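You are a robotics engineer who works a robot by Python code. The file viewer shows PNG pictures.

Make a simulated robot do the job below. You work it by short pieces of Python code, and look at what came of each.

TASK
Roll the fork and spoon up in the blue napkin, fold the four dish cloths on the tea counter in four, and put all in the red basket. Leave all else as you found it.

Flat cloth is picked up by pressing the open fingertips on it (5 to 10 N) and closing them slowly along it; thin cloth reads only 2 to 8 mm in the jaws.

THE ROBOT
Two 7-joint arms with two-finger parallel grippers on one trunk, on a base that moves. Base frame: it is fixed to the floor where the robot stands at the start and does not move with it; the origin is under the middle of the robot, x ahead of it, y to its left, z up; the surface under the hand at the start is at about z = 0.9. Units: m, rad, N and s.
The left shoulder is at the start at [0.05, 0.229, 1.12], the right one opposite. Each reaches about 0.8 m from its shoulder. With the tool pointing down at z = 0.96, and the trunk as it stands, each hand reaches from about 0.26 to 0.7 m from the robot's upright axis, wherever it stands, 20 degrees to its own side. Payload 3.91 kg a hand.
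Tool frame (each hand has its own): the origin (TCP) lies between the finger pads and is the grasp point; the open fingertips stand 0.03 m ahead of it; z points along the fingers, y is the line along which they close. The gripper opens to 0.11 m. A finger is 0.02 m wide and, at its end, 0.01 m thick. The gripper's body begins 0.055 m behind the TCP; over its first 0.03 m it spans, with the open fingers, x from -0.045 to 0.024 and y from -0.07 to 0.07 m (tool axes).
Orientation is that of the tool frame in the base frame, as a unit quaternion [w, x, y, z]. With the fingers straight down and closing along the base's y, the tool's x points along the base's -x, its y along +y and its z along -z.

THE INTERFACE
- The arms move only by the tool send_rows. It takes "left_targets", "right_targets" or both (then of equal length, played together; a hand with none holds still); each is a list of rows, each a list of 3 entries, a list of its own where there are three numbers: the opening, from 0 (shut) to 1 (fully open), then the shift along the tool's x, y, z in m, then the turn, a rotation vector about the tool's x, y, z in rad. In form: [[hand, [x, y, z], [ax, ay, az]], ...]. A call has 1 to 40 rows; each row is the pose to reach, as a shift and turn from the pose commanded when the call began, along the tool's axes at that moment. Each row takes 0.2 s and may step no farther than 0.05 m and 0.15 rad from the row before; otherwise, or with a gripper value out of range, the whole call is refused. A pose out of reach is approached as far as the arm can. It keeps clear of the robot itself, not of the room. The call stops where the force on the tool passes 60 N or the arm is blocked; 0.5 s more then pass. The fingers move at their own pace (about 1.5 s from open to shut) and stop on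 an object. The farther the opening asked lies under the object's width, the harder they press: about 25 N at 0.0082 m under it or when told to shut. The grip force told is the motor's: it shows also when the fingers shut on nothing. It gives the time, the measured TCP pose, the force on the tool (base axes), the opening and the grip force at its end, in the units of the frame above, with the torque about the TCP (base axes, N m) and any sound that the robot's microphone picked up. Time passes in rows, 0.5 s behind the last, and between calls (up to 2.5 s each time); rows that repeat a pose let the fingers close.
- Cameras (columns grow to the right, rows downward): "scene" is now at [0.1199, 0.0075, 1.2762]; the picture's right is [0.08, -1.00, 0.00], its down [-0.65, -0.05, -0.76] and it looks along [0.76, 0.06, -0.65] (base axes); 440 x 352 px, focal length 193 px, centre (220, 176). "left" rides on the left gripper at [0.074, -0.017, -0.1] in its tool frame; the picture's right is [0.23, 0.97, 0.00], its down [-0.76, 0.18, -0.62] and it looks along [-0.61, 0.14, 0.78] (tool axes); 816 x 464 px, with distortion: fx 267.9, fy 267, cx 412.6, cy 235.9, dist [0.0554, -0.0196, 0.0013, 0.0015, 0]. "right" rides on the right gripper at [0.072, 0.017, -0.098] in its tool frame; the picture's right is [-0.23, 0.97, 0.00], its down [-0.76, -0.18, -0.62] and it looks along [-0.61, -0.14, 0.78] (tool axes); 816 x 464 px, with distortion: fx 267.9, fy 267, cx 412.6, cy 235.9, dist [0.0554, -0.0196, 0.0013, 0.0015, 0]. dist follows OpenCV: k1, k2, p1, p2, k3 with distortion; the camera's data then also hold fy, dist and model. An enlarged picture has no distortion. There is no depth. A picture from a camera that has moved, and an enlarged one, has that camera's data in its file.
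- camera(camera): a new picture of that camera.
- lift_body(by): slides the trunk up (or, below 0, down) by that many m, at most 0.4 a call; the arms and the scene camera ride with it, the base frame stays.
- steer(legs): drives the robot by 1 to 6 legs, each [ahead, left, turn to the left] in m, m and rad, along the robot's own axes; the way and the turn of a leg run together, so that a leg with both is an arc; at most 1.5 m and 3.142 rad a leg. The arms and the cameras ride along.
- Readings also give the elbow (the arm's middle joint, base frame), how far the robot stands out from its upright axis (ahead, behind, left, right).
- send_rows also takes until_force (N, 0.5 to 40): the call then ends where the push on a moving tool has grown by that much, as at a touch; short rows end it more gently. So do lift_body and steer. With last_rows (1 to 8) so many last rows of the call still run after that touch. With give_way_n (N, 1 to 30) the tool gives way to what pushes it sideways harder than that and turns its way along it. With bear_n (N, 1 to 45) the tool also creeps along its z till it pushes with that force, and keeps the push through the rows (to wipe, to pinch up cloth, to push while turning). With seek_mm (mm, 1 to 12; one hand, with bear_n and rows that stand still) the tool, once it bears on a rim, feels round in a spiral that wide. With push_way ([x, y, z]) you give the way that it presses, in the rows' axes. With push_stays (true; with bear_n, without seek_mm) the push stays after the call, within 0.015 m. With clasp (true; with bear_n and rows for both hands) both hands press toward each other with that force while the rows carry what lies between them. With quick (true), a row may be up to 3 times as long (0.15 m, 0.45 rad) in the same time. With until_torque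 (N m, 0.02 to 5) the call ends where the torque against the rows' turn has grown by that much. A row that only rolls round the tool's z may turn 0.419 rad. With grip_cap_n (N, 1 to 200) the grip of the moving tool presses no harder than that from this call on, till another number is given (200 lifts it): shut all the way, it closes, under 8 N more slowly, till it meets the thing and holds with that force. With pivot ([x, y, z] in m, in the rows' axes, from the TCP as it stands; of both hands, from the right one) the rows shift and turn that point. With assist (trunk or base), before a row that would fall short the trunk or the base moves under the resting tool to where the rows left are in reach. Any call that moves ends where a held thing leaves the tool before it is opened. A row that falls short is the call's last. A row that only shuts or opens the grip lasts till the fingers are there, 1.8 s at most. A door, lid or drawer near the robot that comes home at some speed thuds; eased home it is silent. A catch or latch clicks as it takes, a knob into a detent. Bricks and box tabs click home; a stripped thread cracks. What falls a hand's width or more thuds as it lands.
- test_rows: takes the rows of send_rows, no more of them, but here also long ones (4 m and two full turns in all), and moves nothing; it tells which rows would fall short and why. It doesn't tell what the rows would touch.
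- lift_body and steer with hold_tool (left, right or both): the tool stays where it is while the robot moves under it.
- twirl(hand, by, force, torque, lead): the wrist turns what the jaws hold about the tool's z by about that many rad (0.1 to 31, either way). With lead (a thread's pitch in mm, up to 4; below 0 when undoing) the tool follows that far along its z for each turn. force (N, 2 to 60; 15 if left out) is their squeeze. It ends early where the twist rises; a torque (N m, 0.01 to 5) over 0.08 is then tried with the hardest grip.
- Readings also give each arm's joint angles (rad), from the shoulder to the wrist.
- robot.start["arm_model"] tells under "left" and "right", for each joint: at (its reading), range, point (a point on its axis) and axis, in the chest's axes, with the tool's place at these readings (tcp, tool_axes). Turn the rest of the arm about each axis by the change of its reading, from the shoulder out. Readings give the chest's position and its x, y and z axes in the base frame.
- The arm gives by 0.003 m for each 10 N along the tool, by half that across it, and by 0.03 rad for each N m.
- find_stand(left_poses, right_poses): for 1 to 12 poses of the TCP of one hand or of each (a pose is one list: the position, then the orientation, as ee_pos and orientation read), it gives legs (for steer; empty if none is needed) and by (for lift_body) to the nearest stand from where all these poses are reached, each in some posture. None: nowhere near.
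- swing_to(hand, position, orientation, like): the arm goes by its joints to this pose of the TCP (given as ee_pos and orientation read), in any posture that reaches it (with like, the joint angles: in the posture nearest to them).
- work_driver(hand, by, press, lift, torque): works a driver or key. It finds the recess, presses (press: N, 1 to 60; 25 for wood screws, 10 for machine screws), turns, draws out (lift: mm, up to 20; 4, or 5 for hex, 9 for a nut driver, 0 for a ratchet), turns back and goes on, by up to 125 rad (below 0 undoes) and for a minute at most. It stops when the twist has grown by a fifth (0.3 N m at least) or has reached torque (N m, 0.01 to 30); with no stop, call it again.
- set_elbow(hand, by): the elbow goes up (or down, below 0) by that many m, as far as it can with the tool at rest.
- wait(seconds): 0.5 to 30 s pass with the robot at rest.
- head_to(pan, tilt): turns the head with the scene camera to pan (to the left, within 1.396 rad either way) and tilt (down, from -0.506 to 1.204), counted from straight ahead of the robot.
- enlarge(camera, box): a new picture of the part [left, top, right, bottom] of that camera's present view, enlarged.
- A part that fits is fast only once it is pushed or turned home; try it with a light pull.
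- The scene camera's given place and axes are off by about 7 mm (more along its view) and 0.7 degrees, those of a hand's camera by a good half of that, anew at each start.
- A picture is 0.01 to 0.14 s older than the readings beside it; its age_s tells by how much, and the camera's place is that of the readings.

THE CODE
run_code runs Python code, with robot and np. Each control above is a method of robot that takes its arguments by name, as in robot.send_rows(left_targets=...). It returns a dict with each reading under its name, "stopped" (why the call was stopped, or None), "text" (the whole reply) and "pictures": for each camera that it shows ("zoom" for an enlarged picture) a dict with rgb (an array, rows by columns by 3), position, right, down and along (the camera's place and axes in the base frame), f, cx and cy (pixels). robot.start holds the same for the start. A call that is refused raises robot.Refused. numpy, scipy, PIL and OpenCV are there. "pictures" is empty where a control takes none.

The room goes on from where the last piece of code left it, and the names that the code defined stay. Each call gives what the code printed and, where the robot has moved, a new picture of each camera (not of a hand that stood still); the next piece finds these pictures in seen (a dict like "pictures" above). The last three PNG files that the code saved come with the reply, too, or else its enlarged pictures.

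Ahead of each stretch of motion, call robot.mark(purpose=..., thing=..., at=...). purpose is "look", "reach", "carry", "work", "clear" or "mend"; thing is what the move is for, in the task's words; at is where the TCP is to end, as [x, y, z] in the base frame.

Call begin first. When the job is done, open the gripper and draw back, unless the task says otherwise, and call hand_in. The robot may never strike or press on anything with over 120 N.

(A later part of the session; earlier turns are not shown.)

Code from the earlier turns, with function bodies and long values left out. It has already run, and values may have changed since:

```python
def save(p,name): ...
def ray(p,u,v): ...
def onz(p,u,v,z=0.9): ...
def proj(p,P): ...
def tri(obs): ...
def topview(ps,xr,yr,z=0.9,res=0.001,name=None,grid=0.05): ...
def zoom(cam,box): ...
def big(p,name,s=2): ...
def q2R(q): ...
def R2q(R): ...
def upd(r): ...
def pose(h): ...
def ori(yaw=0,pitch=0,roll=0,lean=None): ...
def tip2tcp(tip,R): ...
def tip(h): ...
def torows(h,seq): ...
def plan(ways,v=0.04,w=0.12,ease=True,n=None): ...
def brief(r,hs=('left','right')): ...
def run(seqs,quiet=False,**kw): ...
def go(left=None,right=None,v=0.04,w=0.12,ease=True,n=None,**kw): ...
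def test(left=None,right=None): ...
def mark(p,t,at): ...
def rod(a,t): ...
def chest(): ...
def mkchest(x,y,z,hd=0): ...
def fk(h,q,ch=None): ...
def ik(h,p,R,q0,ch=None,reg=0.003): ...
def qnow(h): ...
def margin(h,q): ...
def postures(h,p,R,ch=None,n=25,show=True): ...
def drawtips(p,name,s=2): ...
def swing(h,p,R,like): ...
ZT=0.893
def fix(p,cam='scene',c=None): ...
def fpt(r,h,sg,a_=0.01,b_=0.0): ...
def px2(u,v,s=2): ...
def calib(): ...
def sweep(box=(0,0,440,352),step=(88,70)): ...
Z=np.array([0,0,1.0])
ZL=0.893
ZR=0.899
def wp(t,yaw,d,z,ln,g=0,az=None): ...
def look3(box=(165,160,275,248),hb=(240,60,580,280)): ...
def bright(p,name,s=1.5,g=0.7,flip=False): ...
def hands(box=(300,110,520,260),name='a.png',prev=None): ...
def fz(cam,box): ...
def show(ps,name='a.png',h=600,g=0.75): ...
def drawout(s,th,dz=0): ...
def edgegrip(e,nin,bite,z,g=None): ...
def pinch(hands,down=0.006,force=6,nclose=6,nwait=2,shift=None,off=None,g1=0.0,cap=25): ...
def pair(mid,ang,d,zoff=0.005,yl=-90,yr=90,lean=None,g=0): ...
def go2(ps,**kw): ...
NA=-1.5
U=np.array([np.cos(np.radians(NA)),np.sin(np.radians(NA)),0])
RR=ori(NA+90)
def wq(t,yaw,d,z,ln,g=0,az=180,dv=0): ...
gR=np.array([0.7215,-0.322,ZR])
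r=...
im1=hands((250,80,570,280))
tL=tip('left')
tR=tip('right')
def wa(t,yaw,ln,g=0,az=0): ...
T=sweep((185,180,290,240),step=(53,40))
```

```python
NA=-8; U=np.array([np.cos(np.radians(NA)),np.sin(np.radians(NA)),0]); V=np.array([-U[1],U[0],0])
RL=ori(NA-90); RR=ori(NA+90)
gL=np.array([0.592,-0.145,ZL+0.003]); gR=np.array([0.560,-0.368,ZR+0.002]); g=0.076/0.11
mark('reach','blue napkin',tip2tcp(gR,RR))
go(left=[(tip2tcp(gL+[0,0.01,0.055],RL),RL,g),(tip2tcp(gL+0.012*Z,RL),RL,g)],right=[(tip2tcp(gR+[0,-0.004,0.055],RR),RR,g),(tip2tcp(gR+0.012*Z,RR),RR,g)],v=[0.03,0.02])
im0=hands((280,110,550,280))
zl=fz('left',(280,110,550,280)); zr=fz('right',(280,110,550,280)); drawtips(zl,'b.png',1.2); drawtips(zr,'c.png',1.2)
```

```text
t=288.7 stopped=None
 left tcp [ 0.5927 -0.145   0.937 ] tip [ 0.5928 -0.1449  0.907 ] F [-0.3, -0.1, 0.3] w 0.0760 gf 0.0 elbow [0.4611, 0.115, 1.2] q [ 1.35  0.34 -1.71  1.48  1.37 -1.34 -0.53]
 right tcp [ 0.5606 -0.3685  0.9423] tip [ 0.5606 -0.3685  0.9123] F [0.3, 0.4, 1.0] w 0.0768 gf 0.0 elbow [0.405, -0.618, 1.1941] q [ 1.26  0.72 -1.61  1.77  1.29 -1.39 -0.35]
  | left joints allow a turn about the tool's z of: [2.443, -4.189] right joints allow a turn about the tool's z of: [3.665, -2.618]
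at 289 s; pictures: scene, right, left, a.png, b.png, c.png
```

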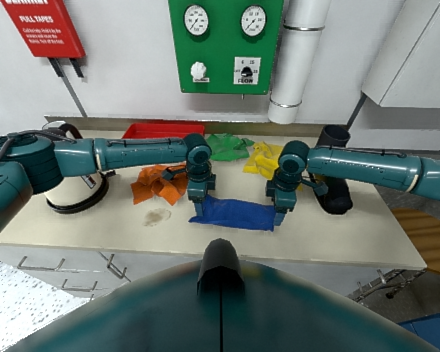

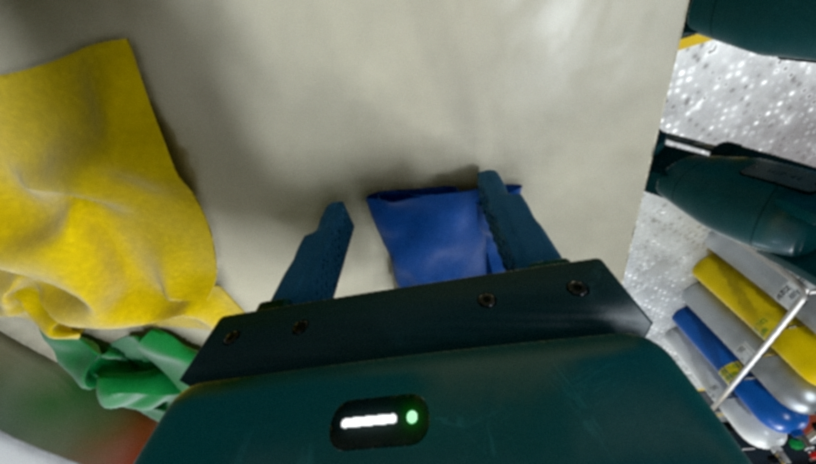

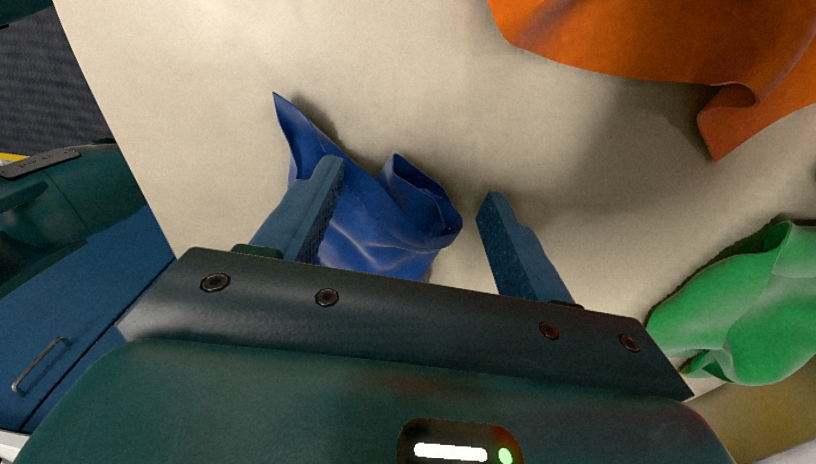

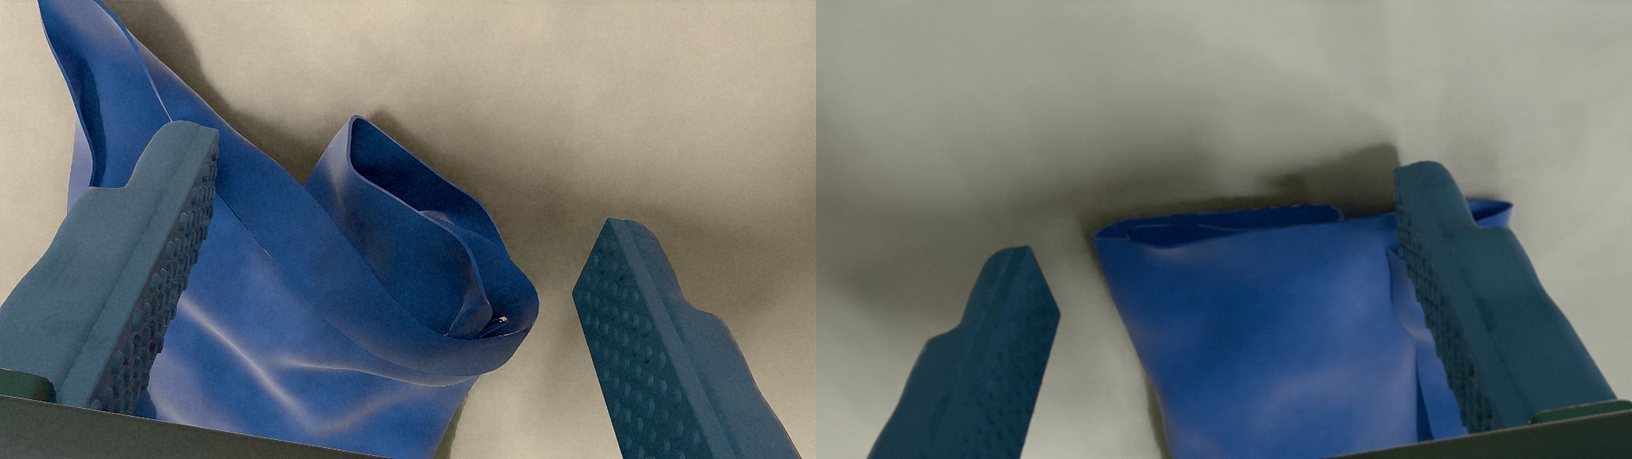

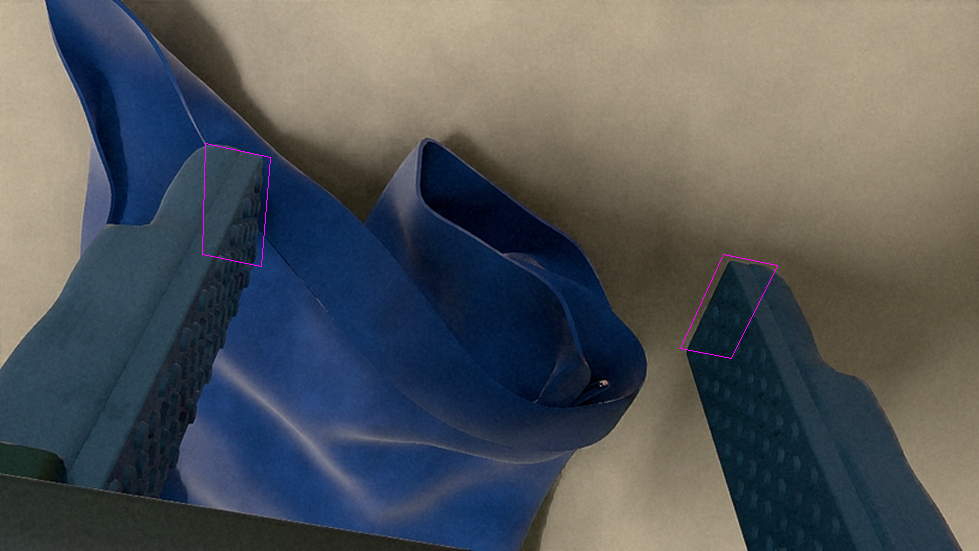

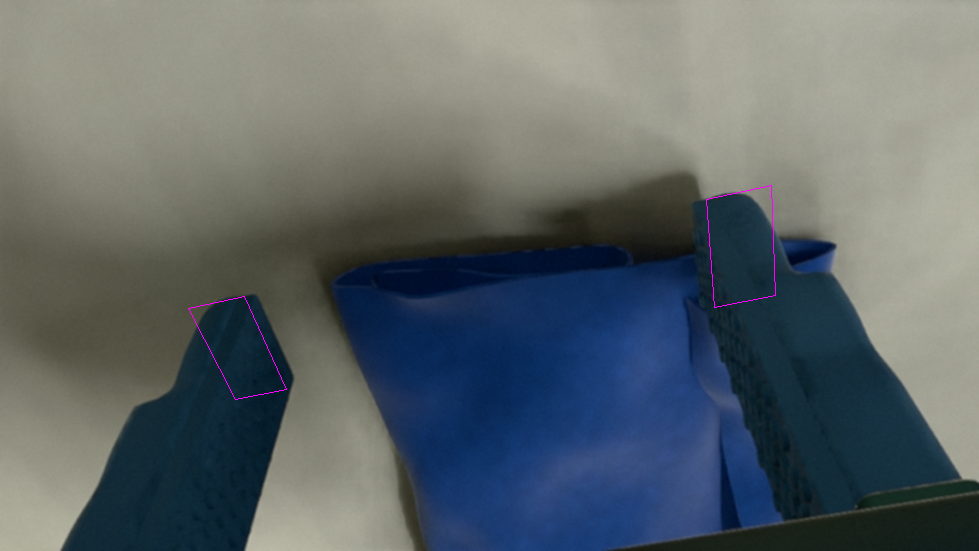

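```python
for z in (0.905,0.915,0.925): print(z,onz(zl,*px2(603,383,1.2),z))
gL=gL+0.002*V; gR=gR+0.003*V
mark('work','blue napkin',tip2tcp(gR,RR))
sq={'left':[(tip2tcp(gL+0.004*Z,RL),RL,g),(tip2tcp(gL,RL),RL,g)]+[(tip2tcp(gL,RL),RL,g*(1-k/10)) for k in range(1,11)]+[(tip2tcp(gL,RL),RL,0)]*2,
    'right':[(tip2tcp(gR+0.004*Z,RR),RR,g),(tip2tcp(gR,RR),RR,g)]+[(tip2tcp(gR,RR),RR,g*(1-k/10)) for k in range(1,11)]+[(tip2tcp(gR,RR),RR,0)]*2}
r=run(sq,grip_cap_n=20)
im0=hands((280,110,550,280))
z1=fz('scene',(180,175,295,255)); big(z1,'b.png',2)
```

```text
0.905 [ 0.61701926 -0.17055555  0.905     ]
0.915 [ 0.61457221 -0.1631469   0.915     ]
0.925 [ 0.61212516 -0.15573824  0.925     ]
t=294.1 stopped=None
 left tcp [ 0.5914 -0.1432  0.9267] tip [ 0.5915 -0.1432  0.8967] F [0.0, 0.0, 2.6] w 0.0034 gf 23.0 elbow [0.4589, 0.115, 1.1938] q [ 1.33  0.35 -1.72  1.47  1.36 -1.32 -0.55]
 right tcp [ 0.5591 -0.3649  0.9317] tip [ 0.5592 -0.365   0.9017] F [0.6, 0.8, 3.3] w 0.0063 gf 22.2 elbow [0.407, -0.6141, 1.1909] q [ 1.26  0.7  -1.64  1.76  1.28 -1.36 -0.34]
  | left joints allow a turn about the tool's z of: [2.443, -3.665] right joints allow a turn about the tool's z of: [3.84, -2.618]
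at 294 s; pictures: scene, right, left, a.png, b.png
```

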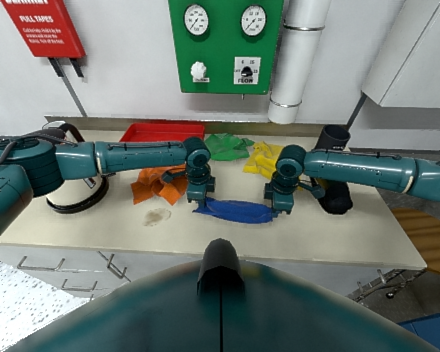

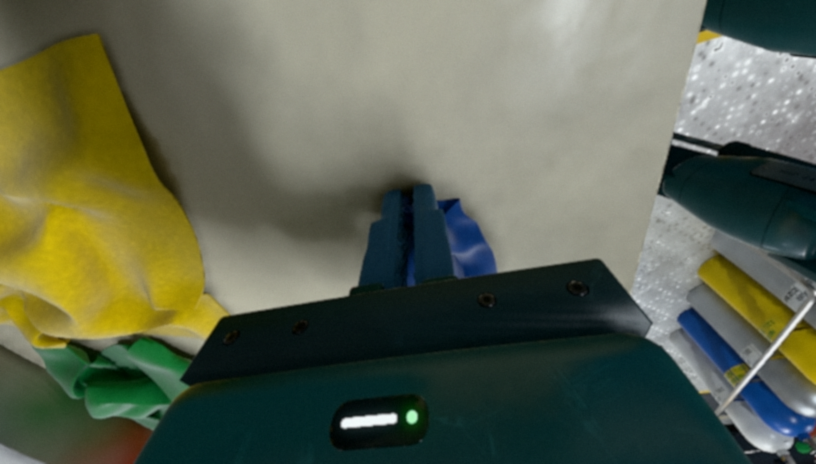

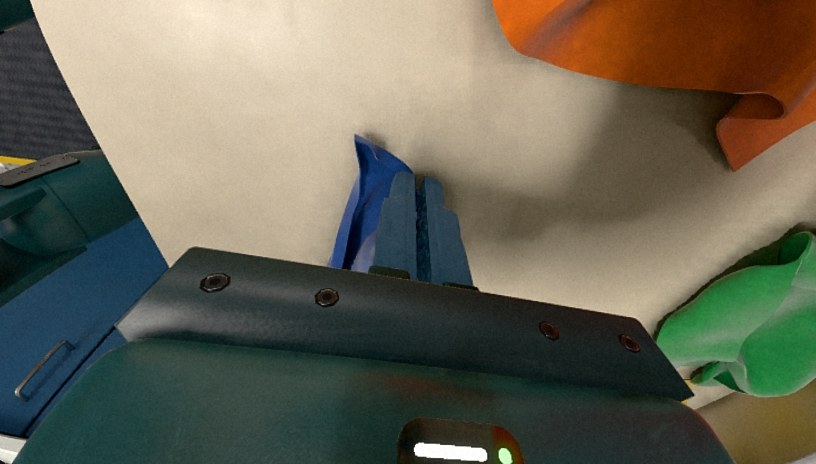

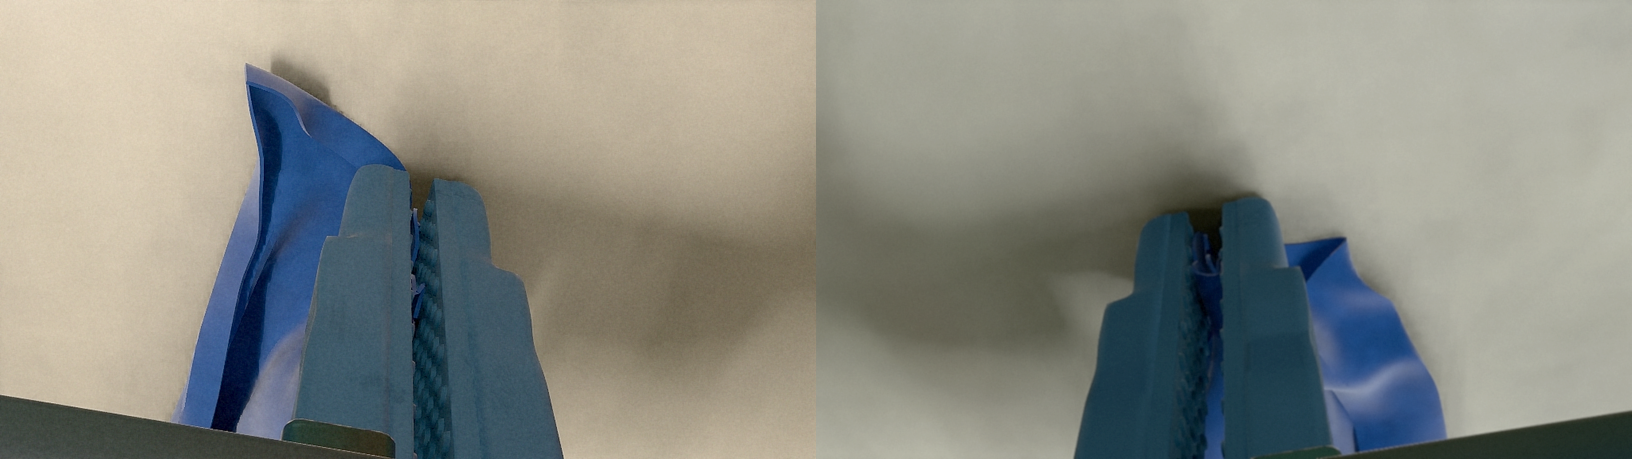

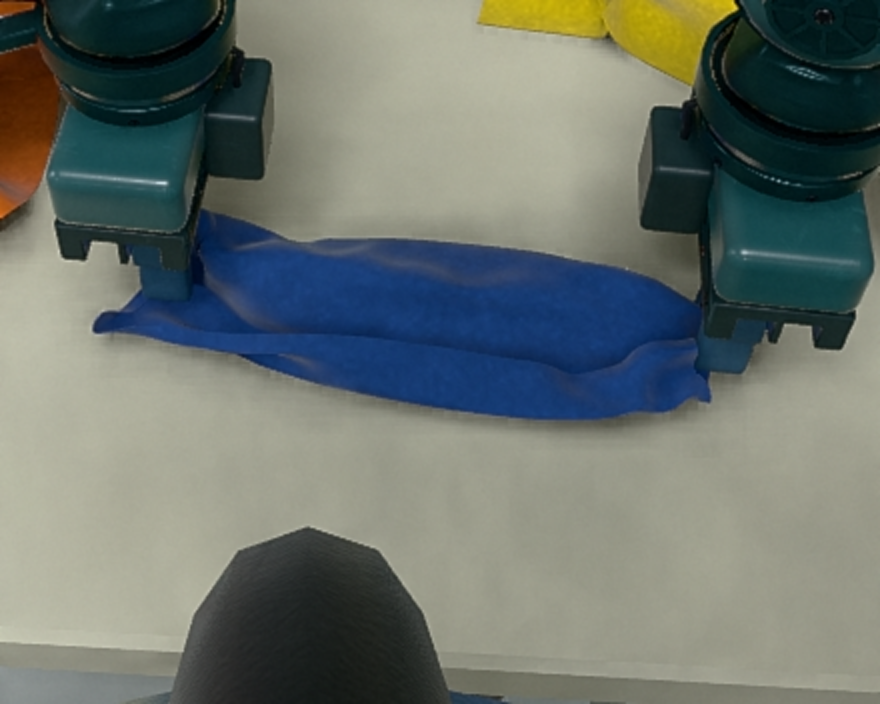

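```python
tL=tip('left'); tR=tip('right')
go(left=[(tip2tcp(tL+0.02*Z+0.001*V,RL),RL,0),(tip2tcp(tL+0.065*Z+0.0015*V,RL),RL,0)],right=[(tip2tcp(tR+0.02*Z-0.001*V,RR),RR,0),(tip2tcp(tR+0.065*Z-0.0015*V,RR),RR,0)],v=[0.008,0.012])
im0=hands((280,110,550,280))
z1=fz('scene',(175,165,300,255)); big(z1,'b.png',2)
```

```text
t=296.1 stopped=None
 left tcp [ 0.593  -0.1415  0.9914] tip [ 0.593  -0.1415  0.9614] F [-0.3, -0.4, -0.5] w 0.0033 gf 23.2 elbow [0.4629, 0.125, 1.2269] q [ 1.44  0.38 -1.66  1.55  1.44 -1.43 -0.53]
 right tcp [ 0.5599 -0.3666  0.9957] tip [ 0.5597 -0.3665  0.9657] F [0.2, 1.0, 0.2] w 0.0060 gf 21.0 elbow [0.407, -0.6228, 1.2169] q [ 1.36  0.74 -1.56  1.83  1.39 -1.48 -0.34]
  | left joints allow a turn about the tool's z of: [2.443, -3.491] right joints allow a turn about the tool's z of: [3.316, -2.618]
at 296 s; pictures: scene, right, left, a.png, b.png
```

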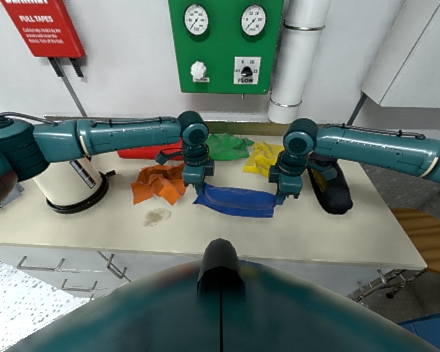

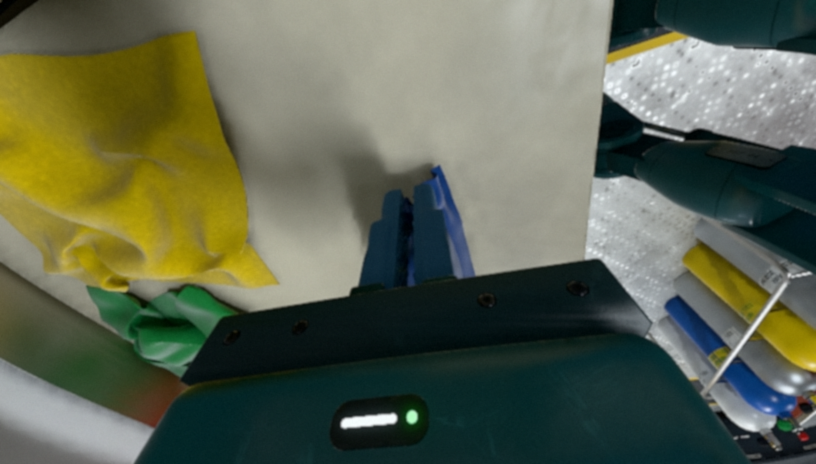

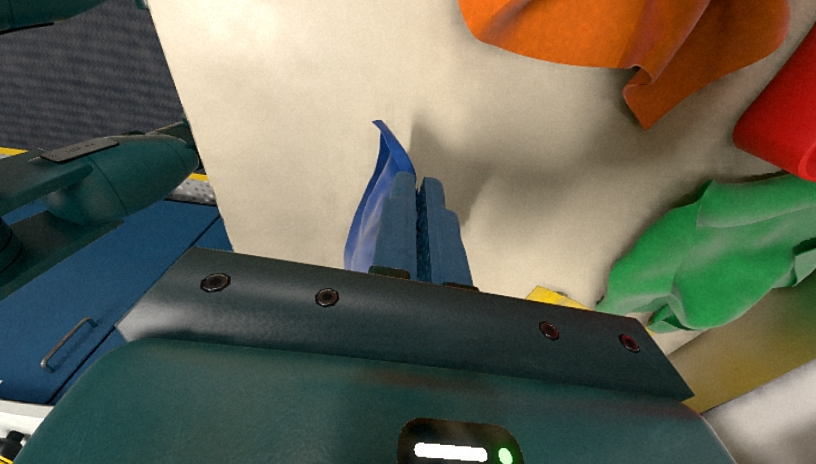

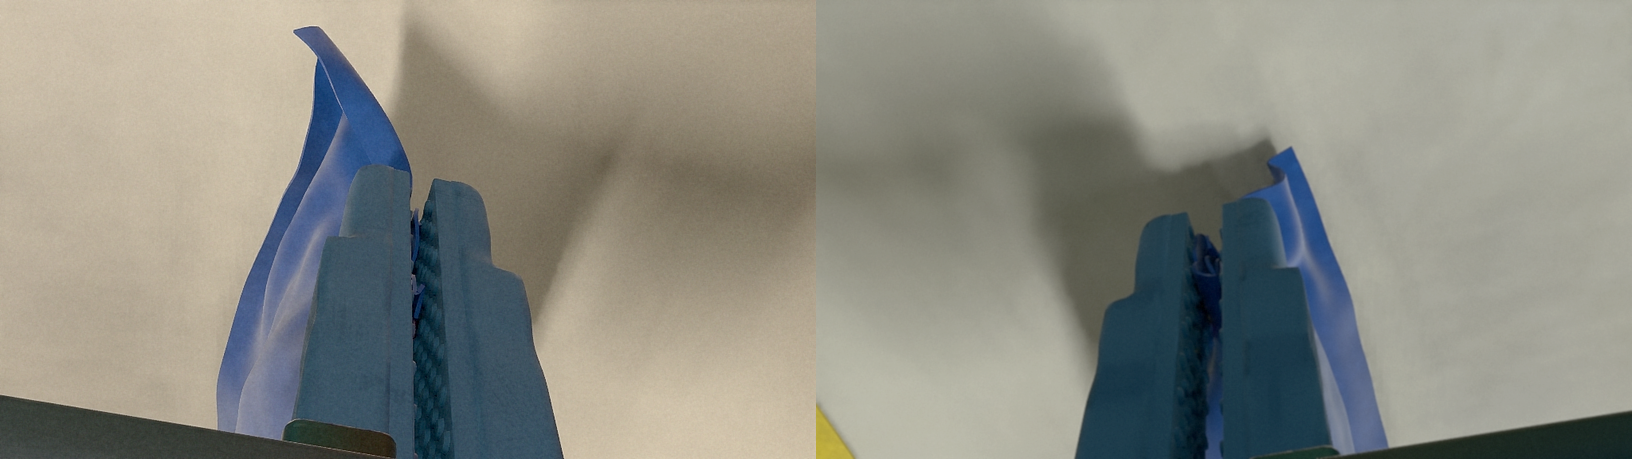

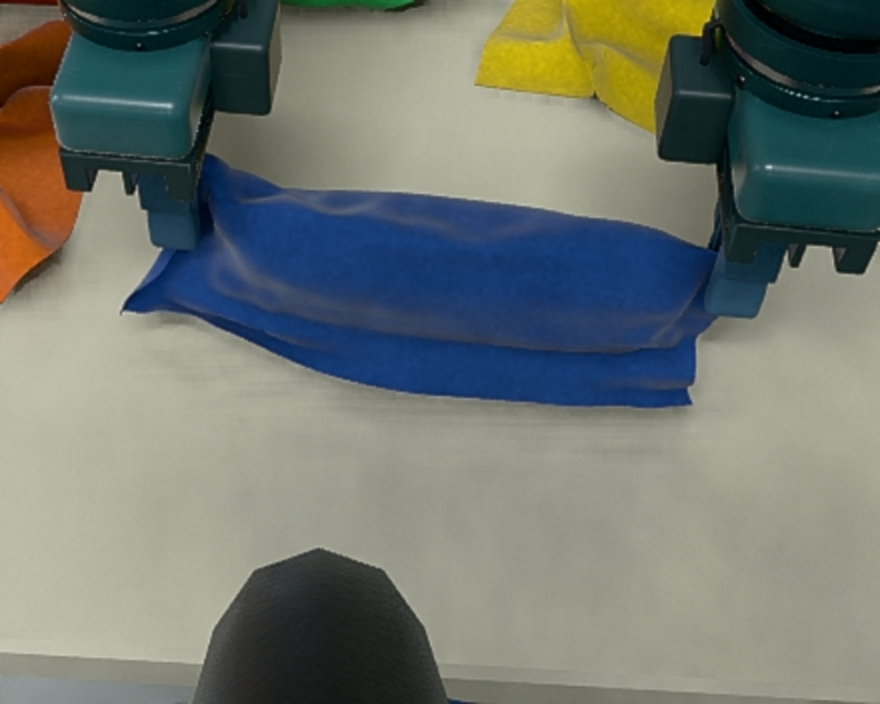

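```python
zl=fz('left',(280,110,550,280)); zr=fz('right',(280,110,550,280))
print(tri([(z1,*px2(691,403)),(zr,475,148)]),tri([(z1,*px2(122,312)),(zl,295,30)]))
for z in (0.9,0.91,0.92): print(z,onz(z1,*px2(420,393),z))
for z in (0.96,0.97,0.98): print(z,onz(z1,*px2(420,195),z))
```

```text
(array([ 0.54036548, -0.35942346,  0.91252162]), [np.float64(0.001400937173575469), np.float64(0.0014009371735756496)]) (array([ 0.56801467, -0.11655501,  0.93528593]), [np.float64(0.001768202738097149), np.float64(0.0017682027380972773)])
0.9 [ 0.55138237 -0.24641764  0.9       ]
0.91 [ 0.54521773 -0.2455034   0.91      ]
0.92 [ 0.53905309 -0.24458915  0.92      ]
0.96 [ 0.61384608 -0.24612625  0.96      ]
0.97 [ 0.60549625 -0.24509788  0.97      ]
0.98 [ 0.59714642 -0.24406951  0.98      ]
at 296 s; pictures: 448_zoom.png, 449_zoom.png
```

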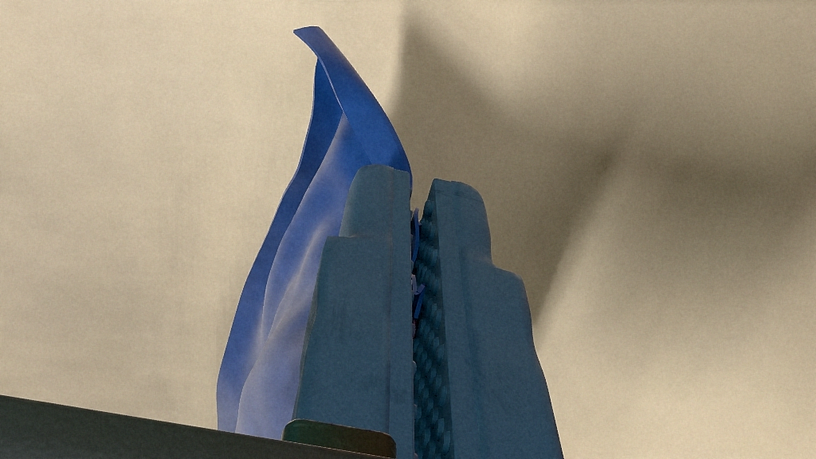

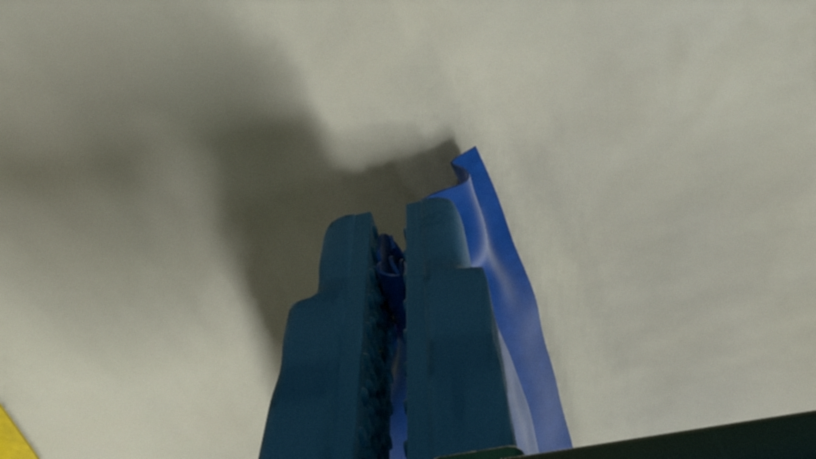

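```python
D=0.229
mark('work','blue napkin',[0.487,-0.37,0.932])
r=go2([pair([0.615,-0.254,0.962],-4,D,lean=(0,12)),pair([0.622,-0.254,0.948],-2.5,D,lean=(0,18)),pair([0.56,-0.254,0.922],-2.5,D,lean=(0,15)),pair([0.515,-0.254,0.908],-2.5,D,lean=(0,5))],v=[0.015,0.012,0.012,0.012],w=0.07)
im0=hands((280,110,550,280))
z1=fz('scene',(175,185,300,275)); big(z1,'b.png',2)
```

```text
t=299.6 stopped=None
 left tcp [ 0.5169 -0.1397  0.9383] tip [ 0.5193 -0.1398  0.9084] F [-0.3, -0.6, -0.1] w 0.0033 gf 22.1 elbow [0.448, 0.1489, 1.1981] q [ 1.33  0.46 -1.76  1.86  1.19 -1.34 -0.14]
 right tcp [ 0.5078 -0.3682  0.9432] tip [ 0.5103 -0.3681  0.9133] F [0.6, 1.5, 0.3] w 0.0060 gf 21.4 elbow [0.383, -0.6427, 1.1949] q [ 1.24  0.82 -1.66  2.04  1.13 -1.36 -0.26]
  | left joints allow a turn about the tool's z of: [2.967, -3.665] right joints allow a turn about the tool's z of: [3.84, -2.793]
at 300 s; pictures: scene, right, left, a.png, b.png
```

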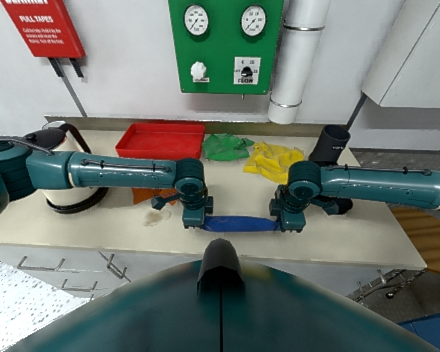

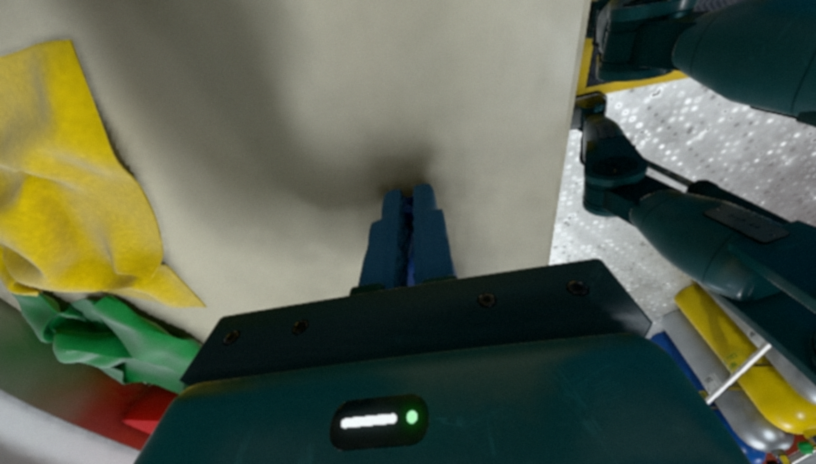

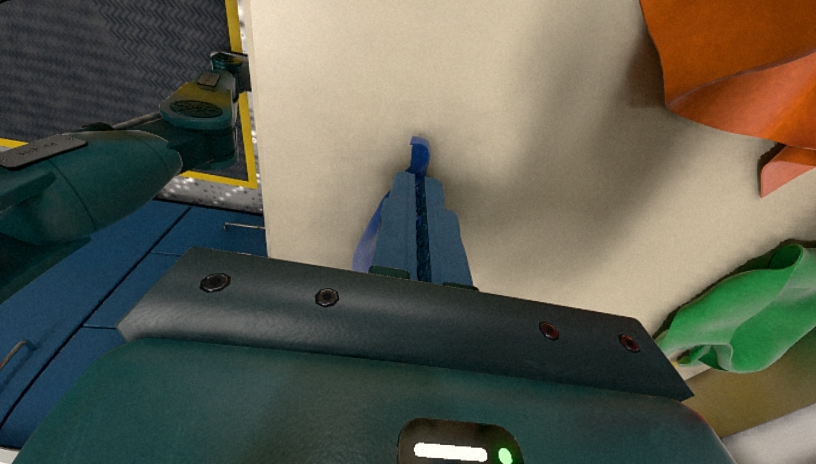

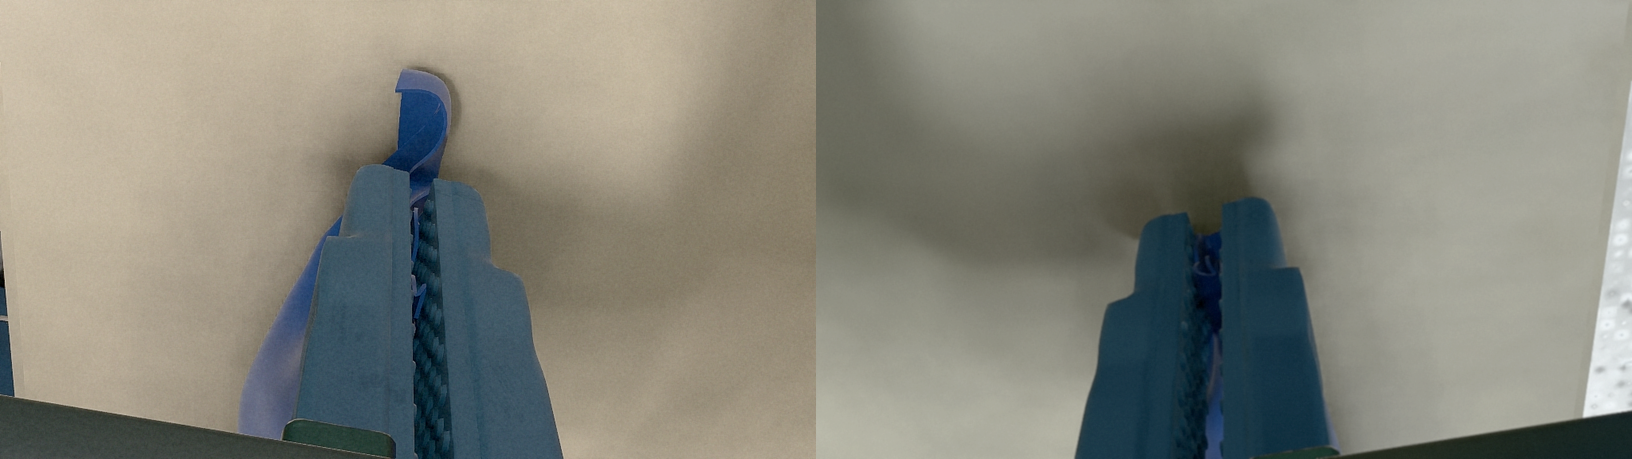

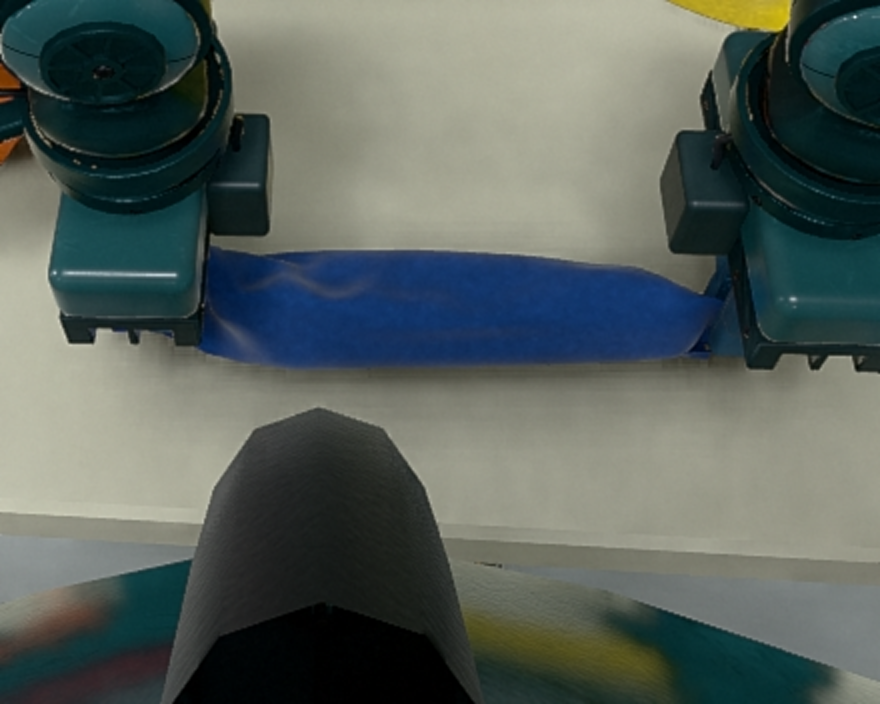

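```python
r=go2([pair([0.492,-0.254,0.901],-2.5,D-0.002,lean=(180,4))],v=0.008,quiet=True)
PL,RL=pose('left'); PR,RR=pose('right')
mark('clear','blue napkin',[0.56,-0.30,1.06])
go(left=[(PL+[0,0,0.001],RL,0.22),(PL+[0,0.008,0.04],RL,0.3),([0.53,0.02,1.04],ori(-92,10),0.3)],
   right=[(PR+[0,0,0.001],RR,0.22),(PR+[0,-0.008,0.04],RR,0.3),([0.50,-0.45,1.03],ori(88,10),0.3)],n=None,v=[0.0003,0.015,0.04])
T=sweep((125,150,290,250),step=(55,50))
topview(T,(0.44,0.84),(-0.45,0.2),z=ZT+0.006,res=0.0005,name='c.png',grid=0.02)
_=hands((300,130,540,290))
```

```text
t=309.0 stopped=None
 left tcp [0.531  0.0197 1.0408] tip [0.5306 0.0146 1.0112] F [0.0, -0.4, 0.1] w 0.0313 gf 0.1 elbow [0.3439, 0.2849, 1.2501] q [ 1.46  1.03 -1.57  1.99  1.59 -1.37 -0.67]
 right tcp [ 0.499  -0.4501  1.0304] tip [ 0.4994 -0.445   1.0008] F [-0.2, 0.8, 0.2] w 0.0319 gf 0.0 elbow [0.301, -0.7099, 1.2418] q [ 1.35  1.19 -1.5   2.11  1.53 -1.36 -0.62]
  | left joints allow a turn about the tool's z of: [2.269, -3.665] right joints allow a turn about the tool's z of: [3.491, -2.269]
at 309 s; pictures: scene, right, left, c.png, a.png
```

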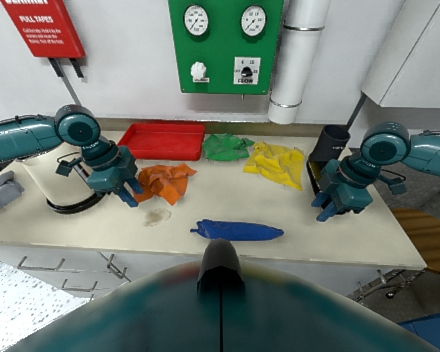

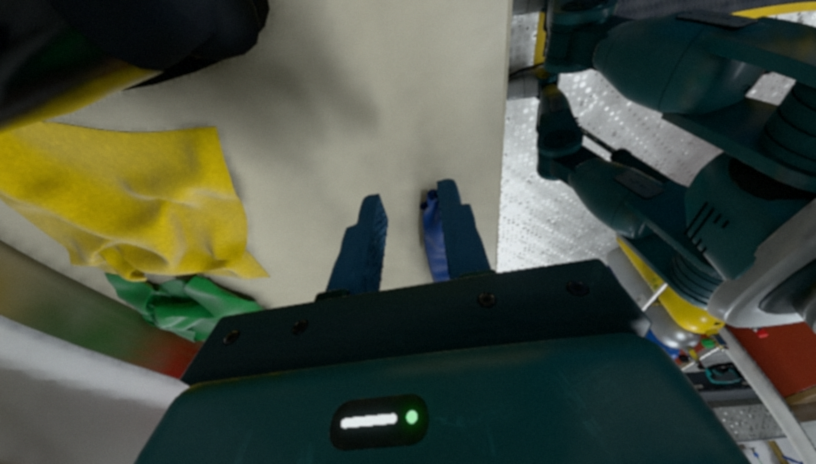

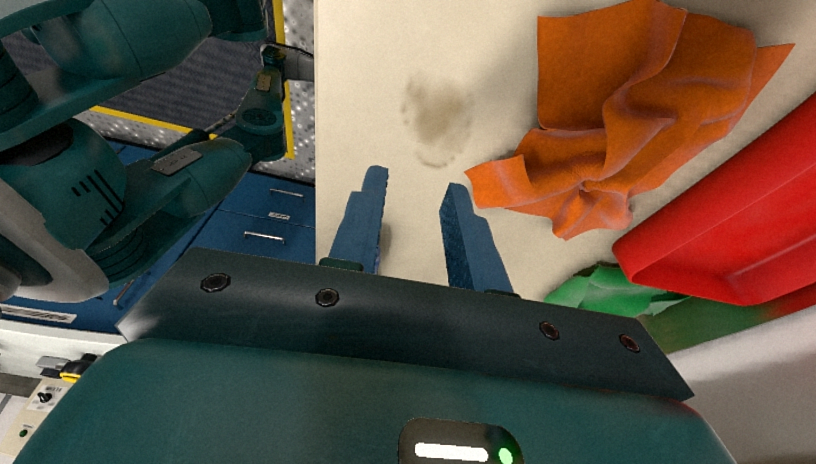

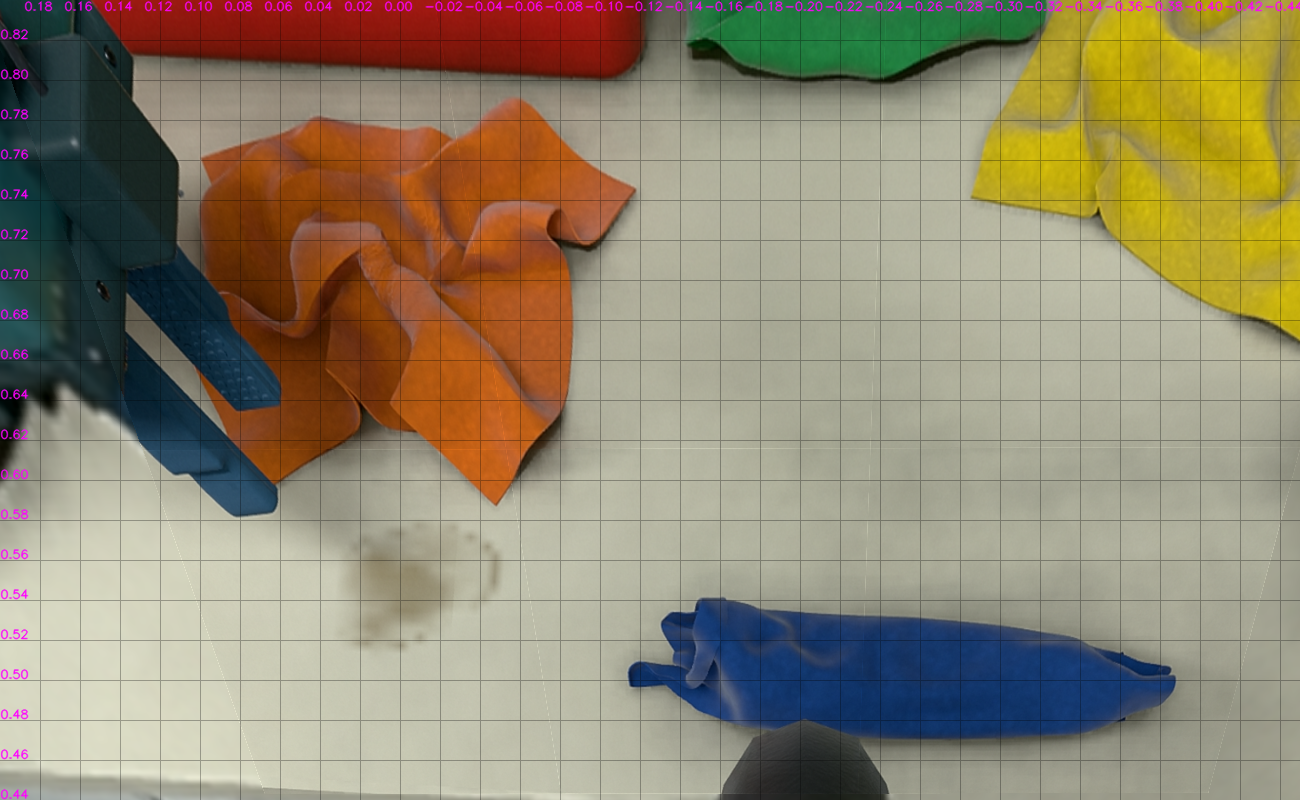

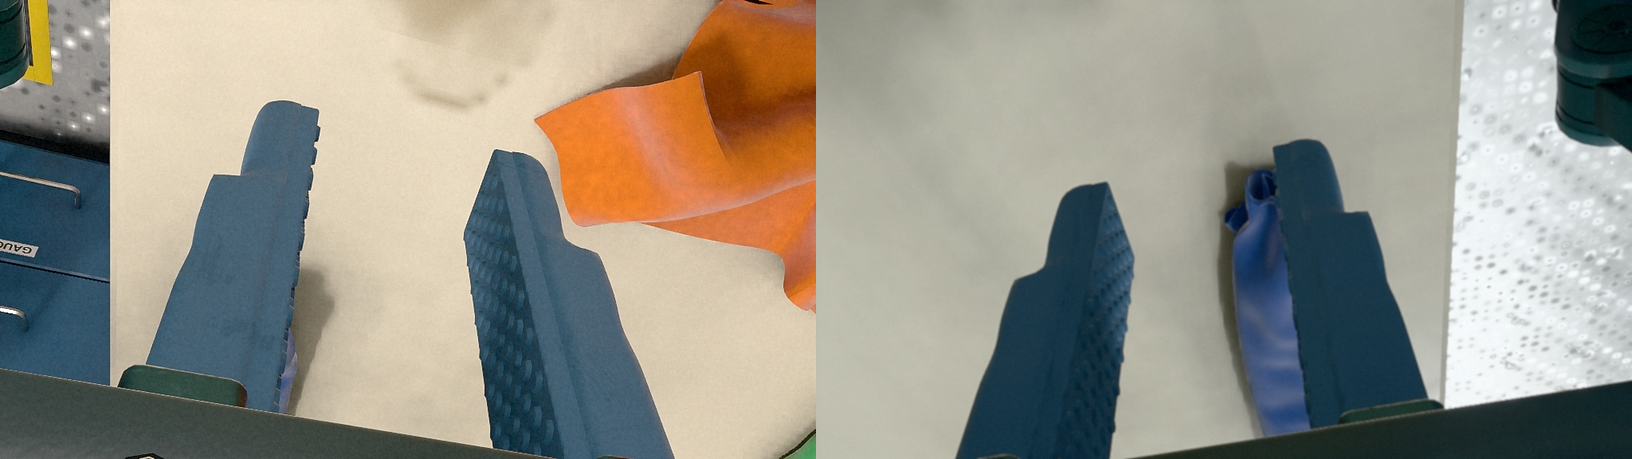

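```python
A=show([fz('scene',(125,155,200,215)),fz('left',(450,0,700,250))],'a.png',h=640)
```

```text
at 309 s; pictures: a.png
```

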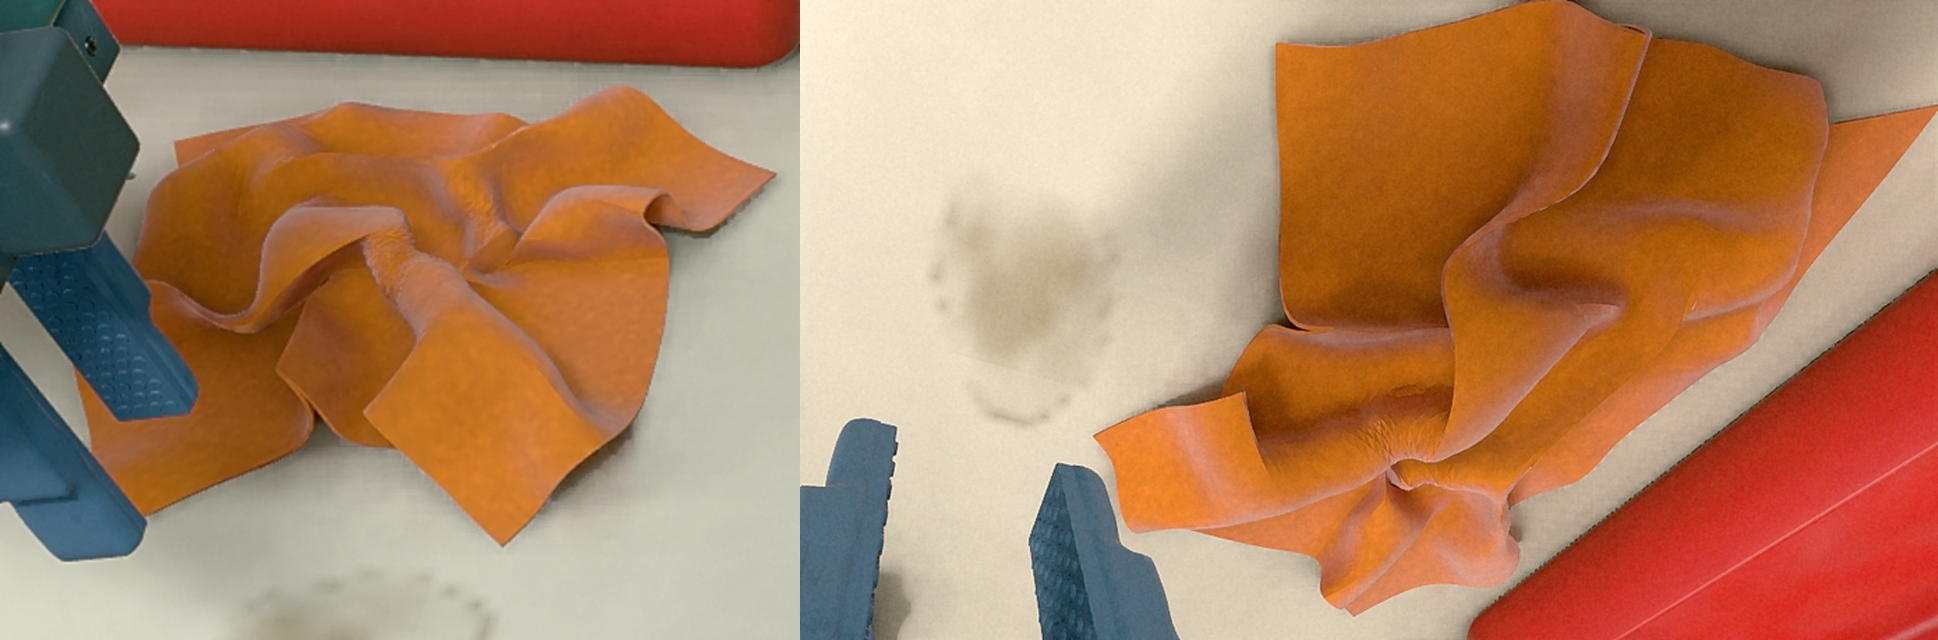

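```python
print('near right',tri([A(503,546),A(1095,436)]))
print('edge fold',tri([A(364,412),A(1246,393)]))
print('far right',tri([A(776,174),A(1352,616)]),'far left',tri([A(174,142),A(1940,104)]))
print('near left',onz(*A(1276,43),z=ZT+0.002),onz(*A(1279,150),z=ZT+0.002),onz(*A(1400,40),z=ZT+0.002))
gR,g,nR=edgegrip((0.599,-0.038),-43,0.019,ZR)
for yaw,pt in ((47,0),(47,8),(47,14)):
    RR=ori(yaw,pt); test(right=[(tip2tcp(gR+0.03*Z,RR),RR,g),(tip2tcp(gR,RR),RR,g)])
```

```text
near right (array([ 0.59031328, -0.04605805,  0.89342952]), [np.float64(0.0009098992826695185), np.float64(0.0009098992826694785)])
edge fold (array([ 0.62446983, -0.00246285,  0.91769019]), [np.float64(0.000554063860398405), np.float64(0.0005540638603983362)])
Traceback (most recent call last):
  File "code86", line 4, in <module>
    print('far right',tri([A(776,174),A(1352,616)]),'far left',tri([A(174,142),A(1940,104)]))
                                                                               ~^^^^^^^^^^
  File "code47", line 10, in at
    i=int(np.searchsorted(offs,u,side='right')-1); s=h/ps[i]['rgb'].shape[0]
                                                       ~~^^^
IndexError: list index out of range
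at 309 s; pictures: none, as the robot has not moved
```

```python
print('near left',onz(*A(1276,43),z=ZT+0.002),onz(*A(1279,150),z=ZT+0.002),onz(*A(1400,40),z=ZT+0.002))
gR,g,nR=edgegrip((0.599,-0.037),-43,0.019,ZR)
for yaw,pt in ((47,0),(47,8)):
    RR=ori(yaw,pt); test(right=[(tip2tcp(gR+0.03*Z,RR),RR,g),(tip2tcp(gR,RR),RR,g)]); print(ik('right',tip2tcp(gR,RR),RR,qnow('right')))
```

```text
near left [0.59523951 0.08137554 0.895     ] [0.60842166 0.0592532  0.895     ] [0.62582246 0.08793598 0.895     ]
right hand would fall short: row 2 (row 2: joint 2 at its end (1 is at the shoulder); short by 0.02 m and 0.0 rad; the last pose is in reach with the trunk moved by -0.05 m; with assist the robot looks for a place from which the rows are in reach)
(array([ 1.23491767, -0.38143   , -1.57091779,  0.64612506,  1.27972805,
       -1.38688995,  0.23238713]), np.float64(0.007489208516515851), np.float64(0.012544307182036168))
every row is in reach
(array([ 1.23782937, -0.27530642, -1.61264862,  0.85491319,  1.24508133,
       -1.26919481,  0.35171277]), np.float64(1.4231442627096303e-05), np.float64(2.332076066539068e-05))
at 309 s; pictures: scene
```

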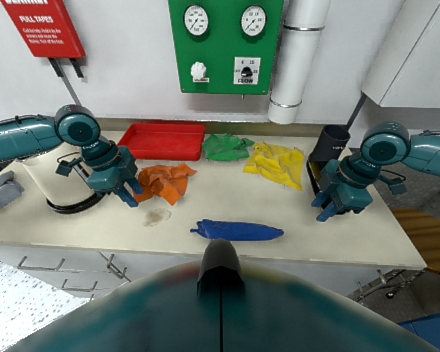

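```python
RR=ori(47,8); RL=ori(-57)
gR,g,nR=edgegrip((0.6005,-0.0355),-43,0.019,ZR+0.001)
gL,g,nL=edgegrip((0.6016,0.0673),33,0.019,ZL)
mark('reach','orange dish cloth',tip2tcp(gR,RR))
go(left=[(tip2tcp(gL+[-0.03,0.02,0.10],ori(-70,12)),ori(-70,12),g),(tip2tcp(gL+[-0.01,0.025,0.075],ori(-60,12)),ori(-60,12),g),(None,None,g)],
   right=[(tip2tcp(gR+[-0.03,-0.17,0.085],RR),ori(62,8),g),(tip2tcp(gR+[0,-0.01,0.05],RR),RR,g),(tip2tcp(gR+0.012*Z,RR),RR,g)],v=[0.046,0.04,0.02],w=0.13)
im0=hands()
r=pinch(['right'],down=0.008)
im1=hands(prev=im0)
```

```text
t=312.1 stopped=None
 left tcp [0.5932 0.1007 0.9975] tip [0.5963 0.0954 0.9681] F [-0.3, -0.1, 0.2] w 0.0274 gf 0.0 elbow [0.326, 0.2961, 1.2402] q [ 1.38  1.1  -1.6   1.73  1.54 -1.2  -0.42]
 right tcp [ 0.6021 -0.0419  0.9435] tip [ 0.6048 -0.0387  0.9138] F [0.5, 0.5, 0.3] w 0.0260 gf 0.1 elbow [0.449, -0.3251, 1.18] q [ 1.26 -0.28 -1.59  0.86  1.25 -1.3   0.34]
  | left joints allow a turn about the tool's z of: [2.443, -3.316] right joints allow a turn about the tool's z of: [2.793, -3.316]
t=315.9 stopped=None
 right tcp [ 0.6026 -0.0398  0.9326] tip [ 0.6055 -0.0365  0.9029] F [0.0, 0.9, 7.2] w 0.0018 gf 25.1 elbow [0.445, -0.3221, 1.1741] q [ 1.23 -0.29 -1.59  0.83  1.23 -1.27  0.34]
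  | right joints allow a turn about the tool's z of: [2.793, -3.316]
at 316 s; pictures: scene, right, left, a.png
```

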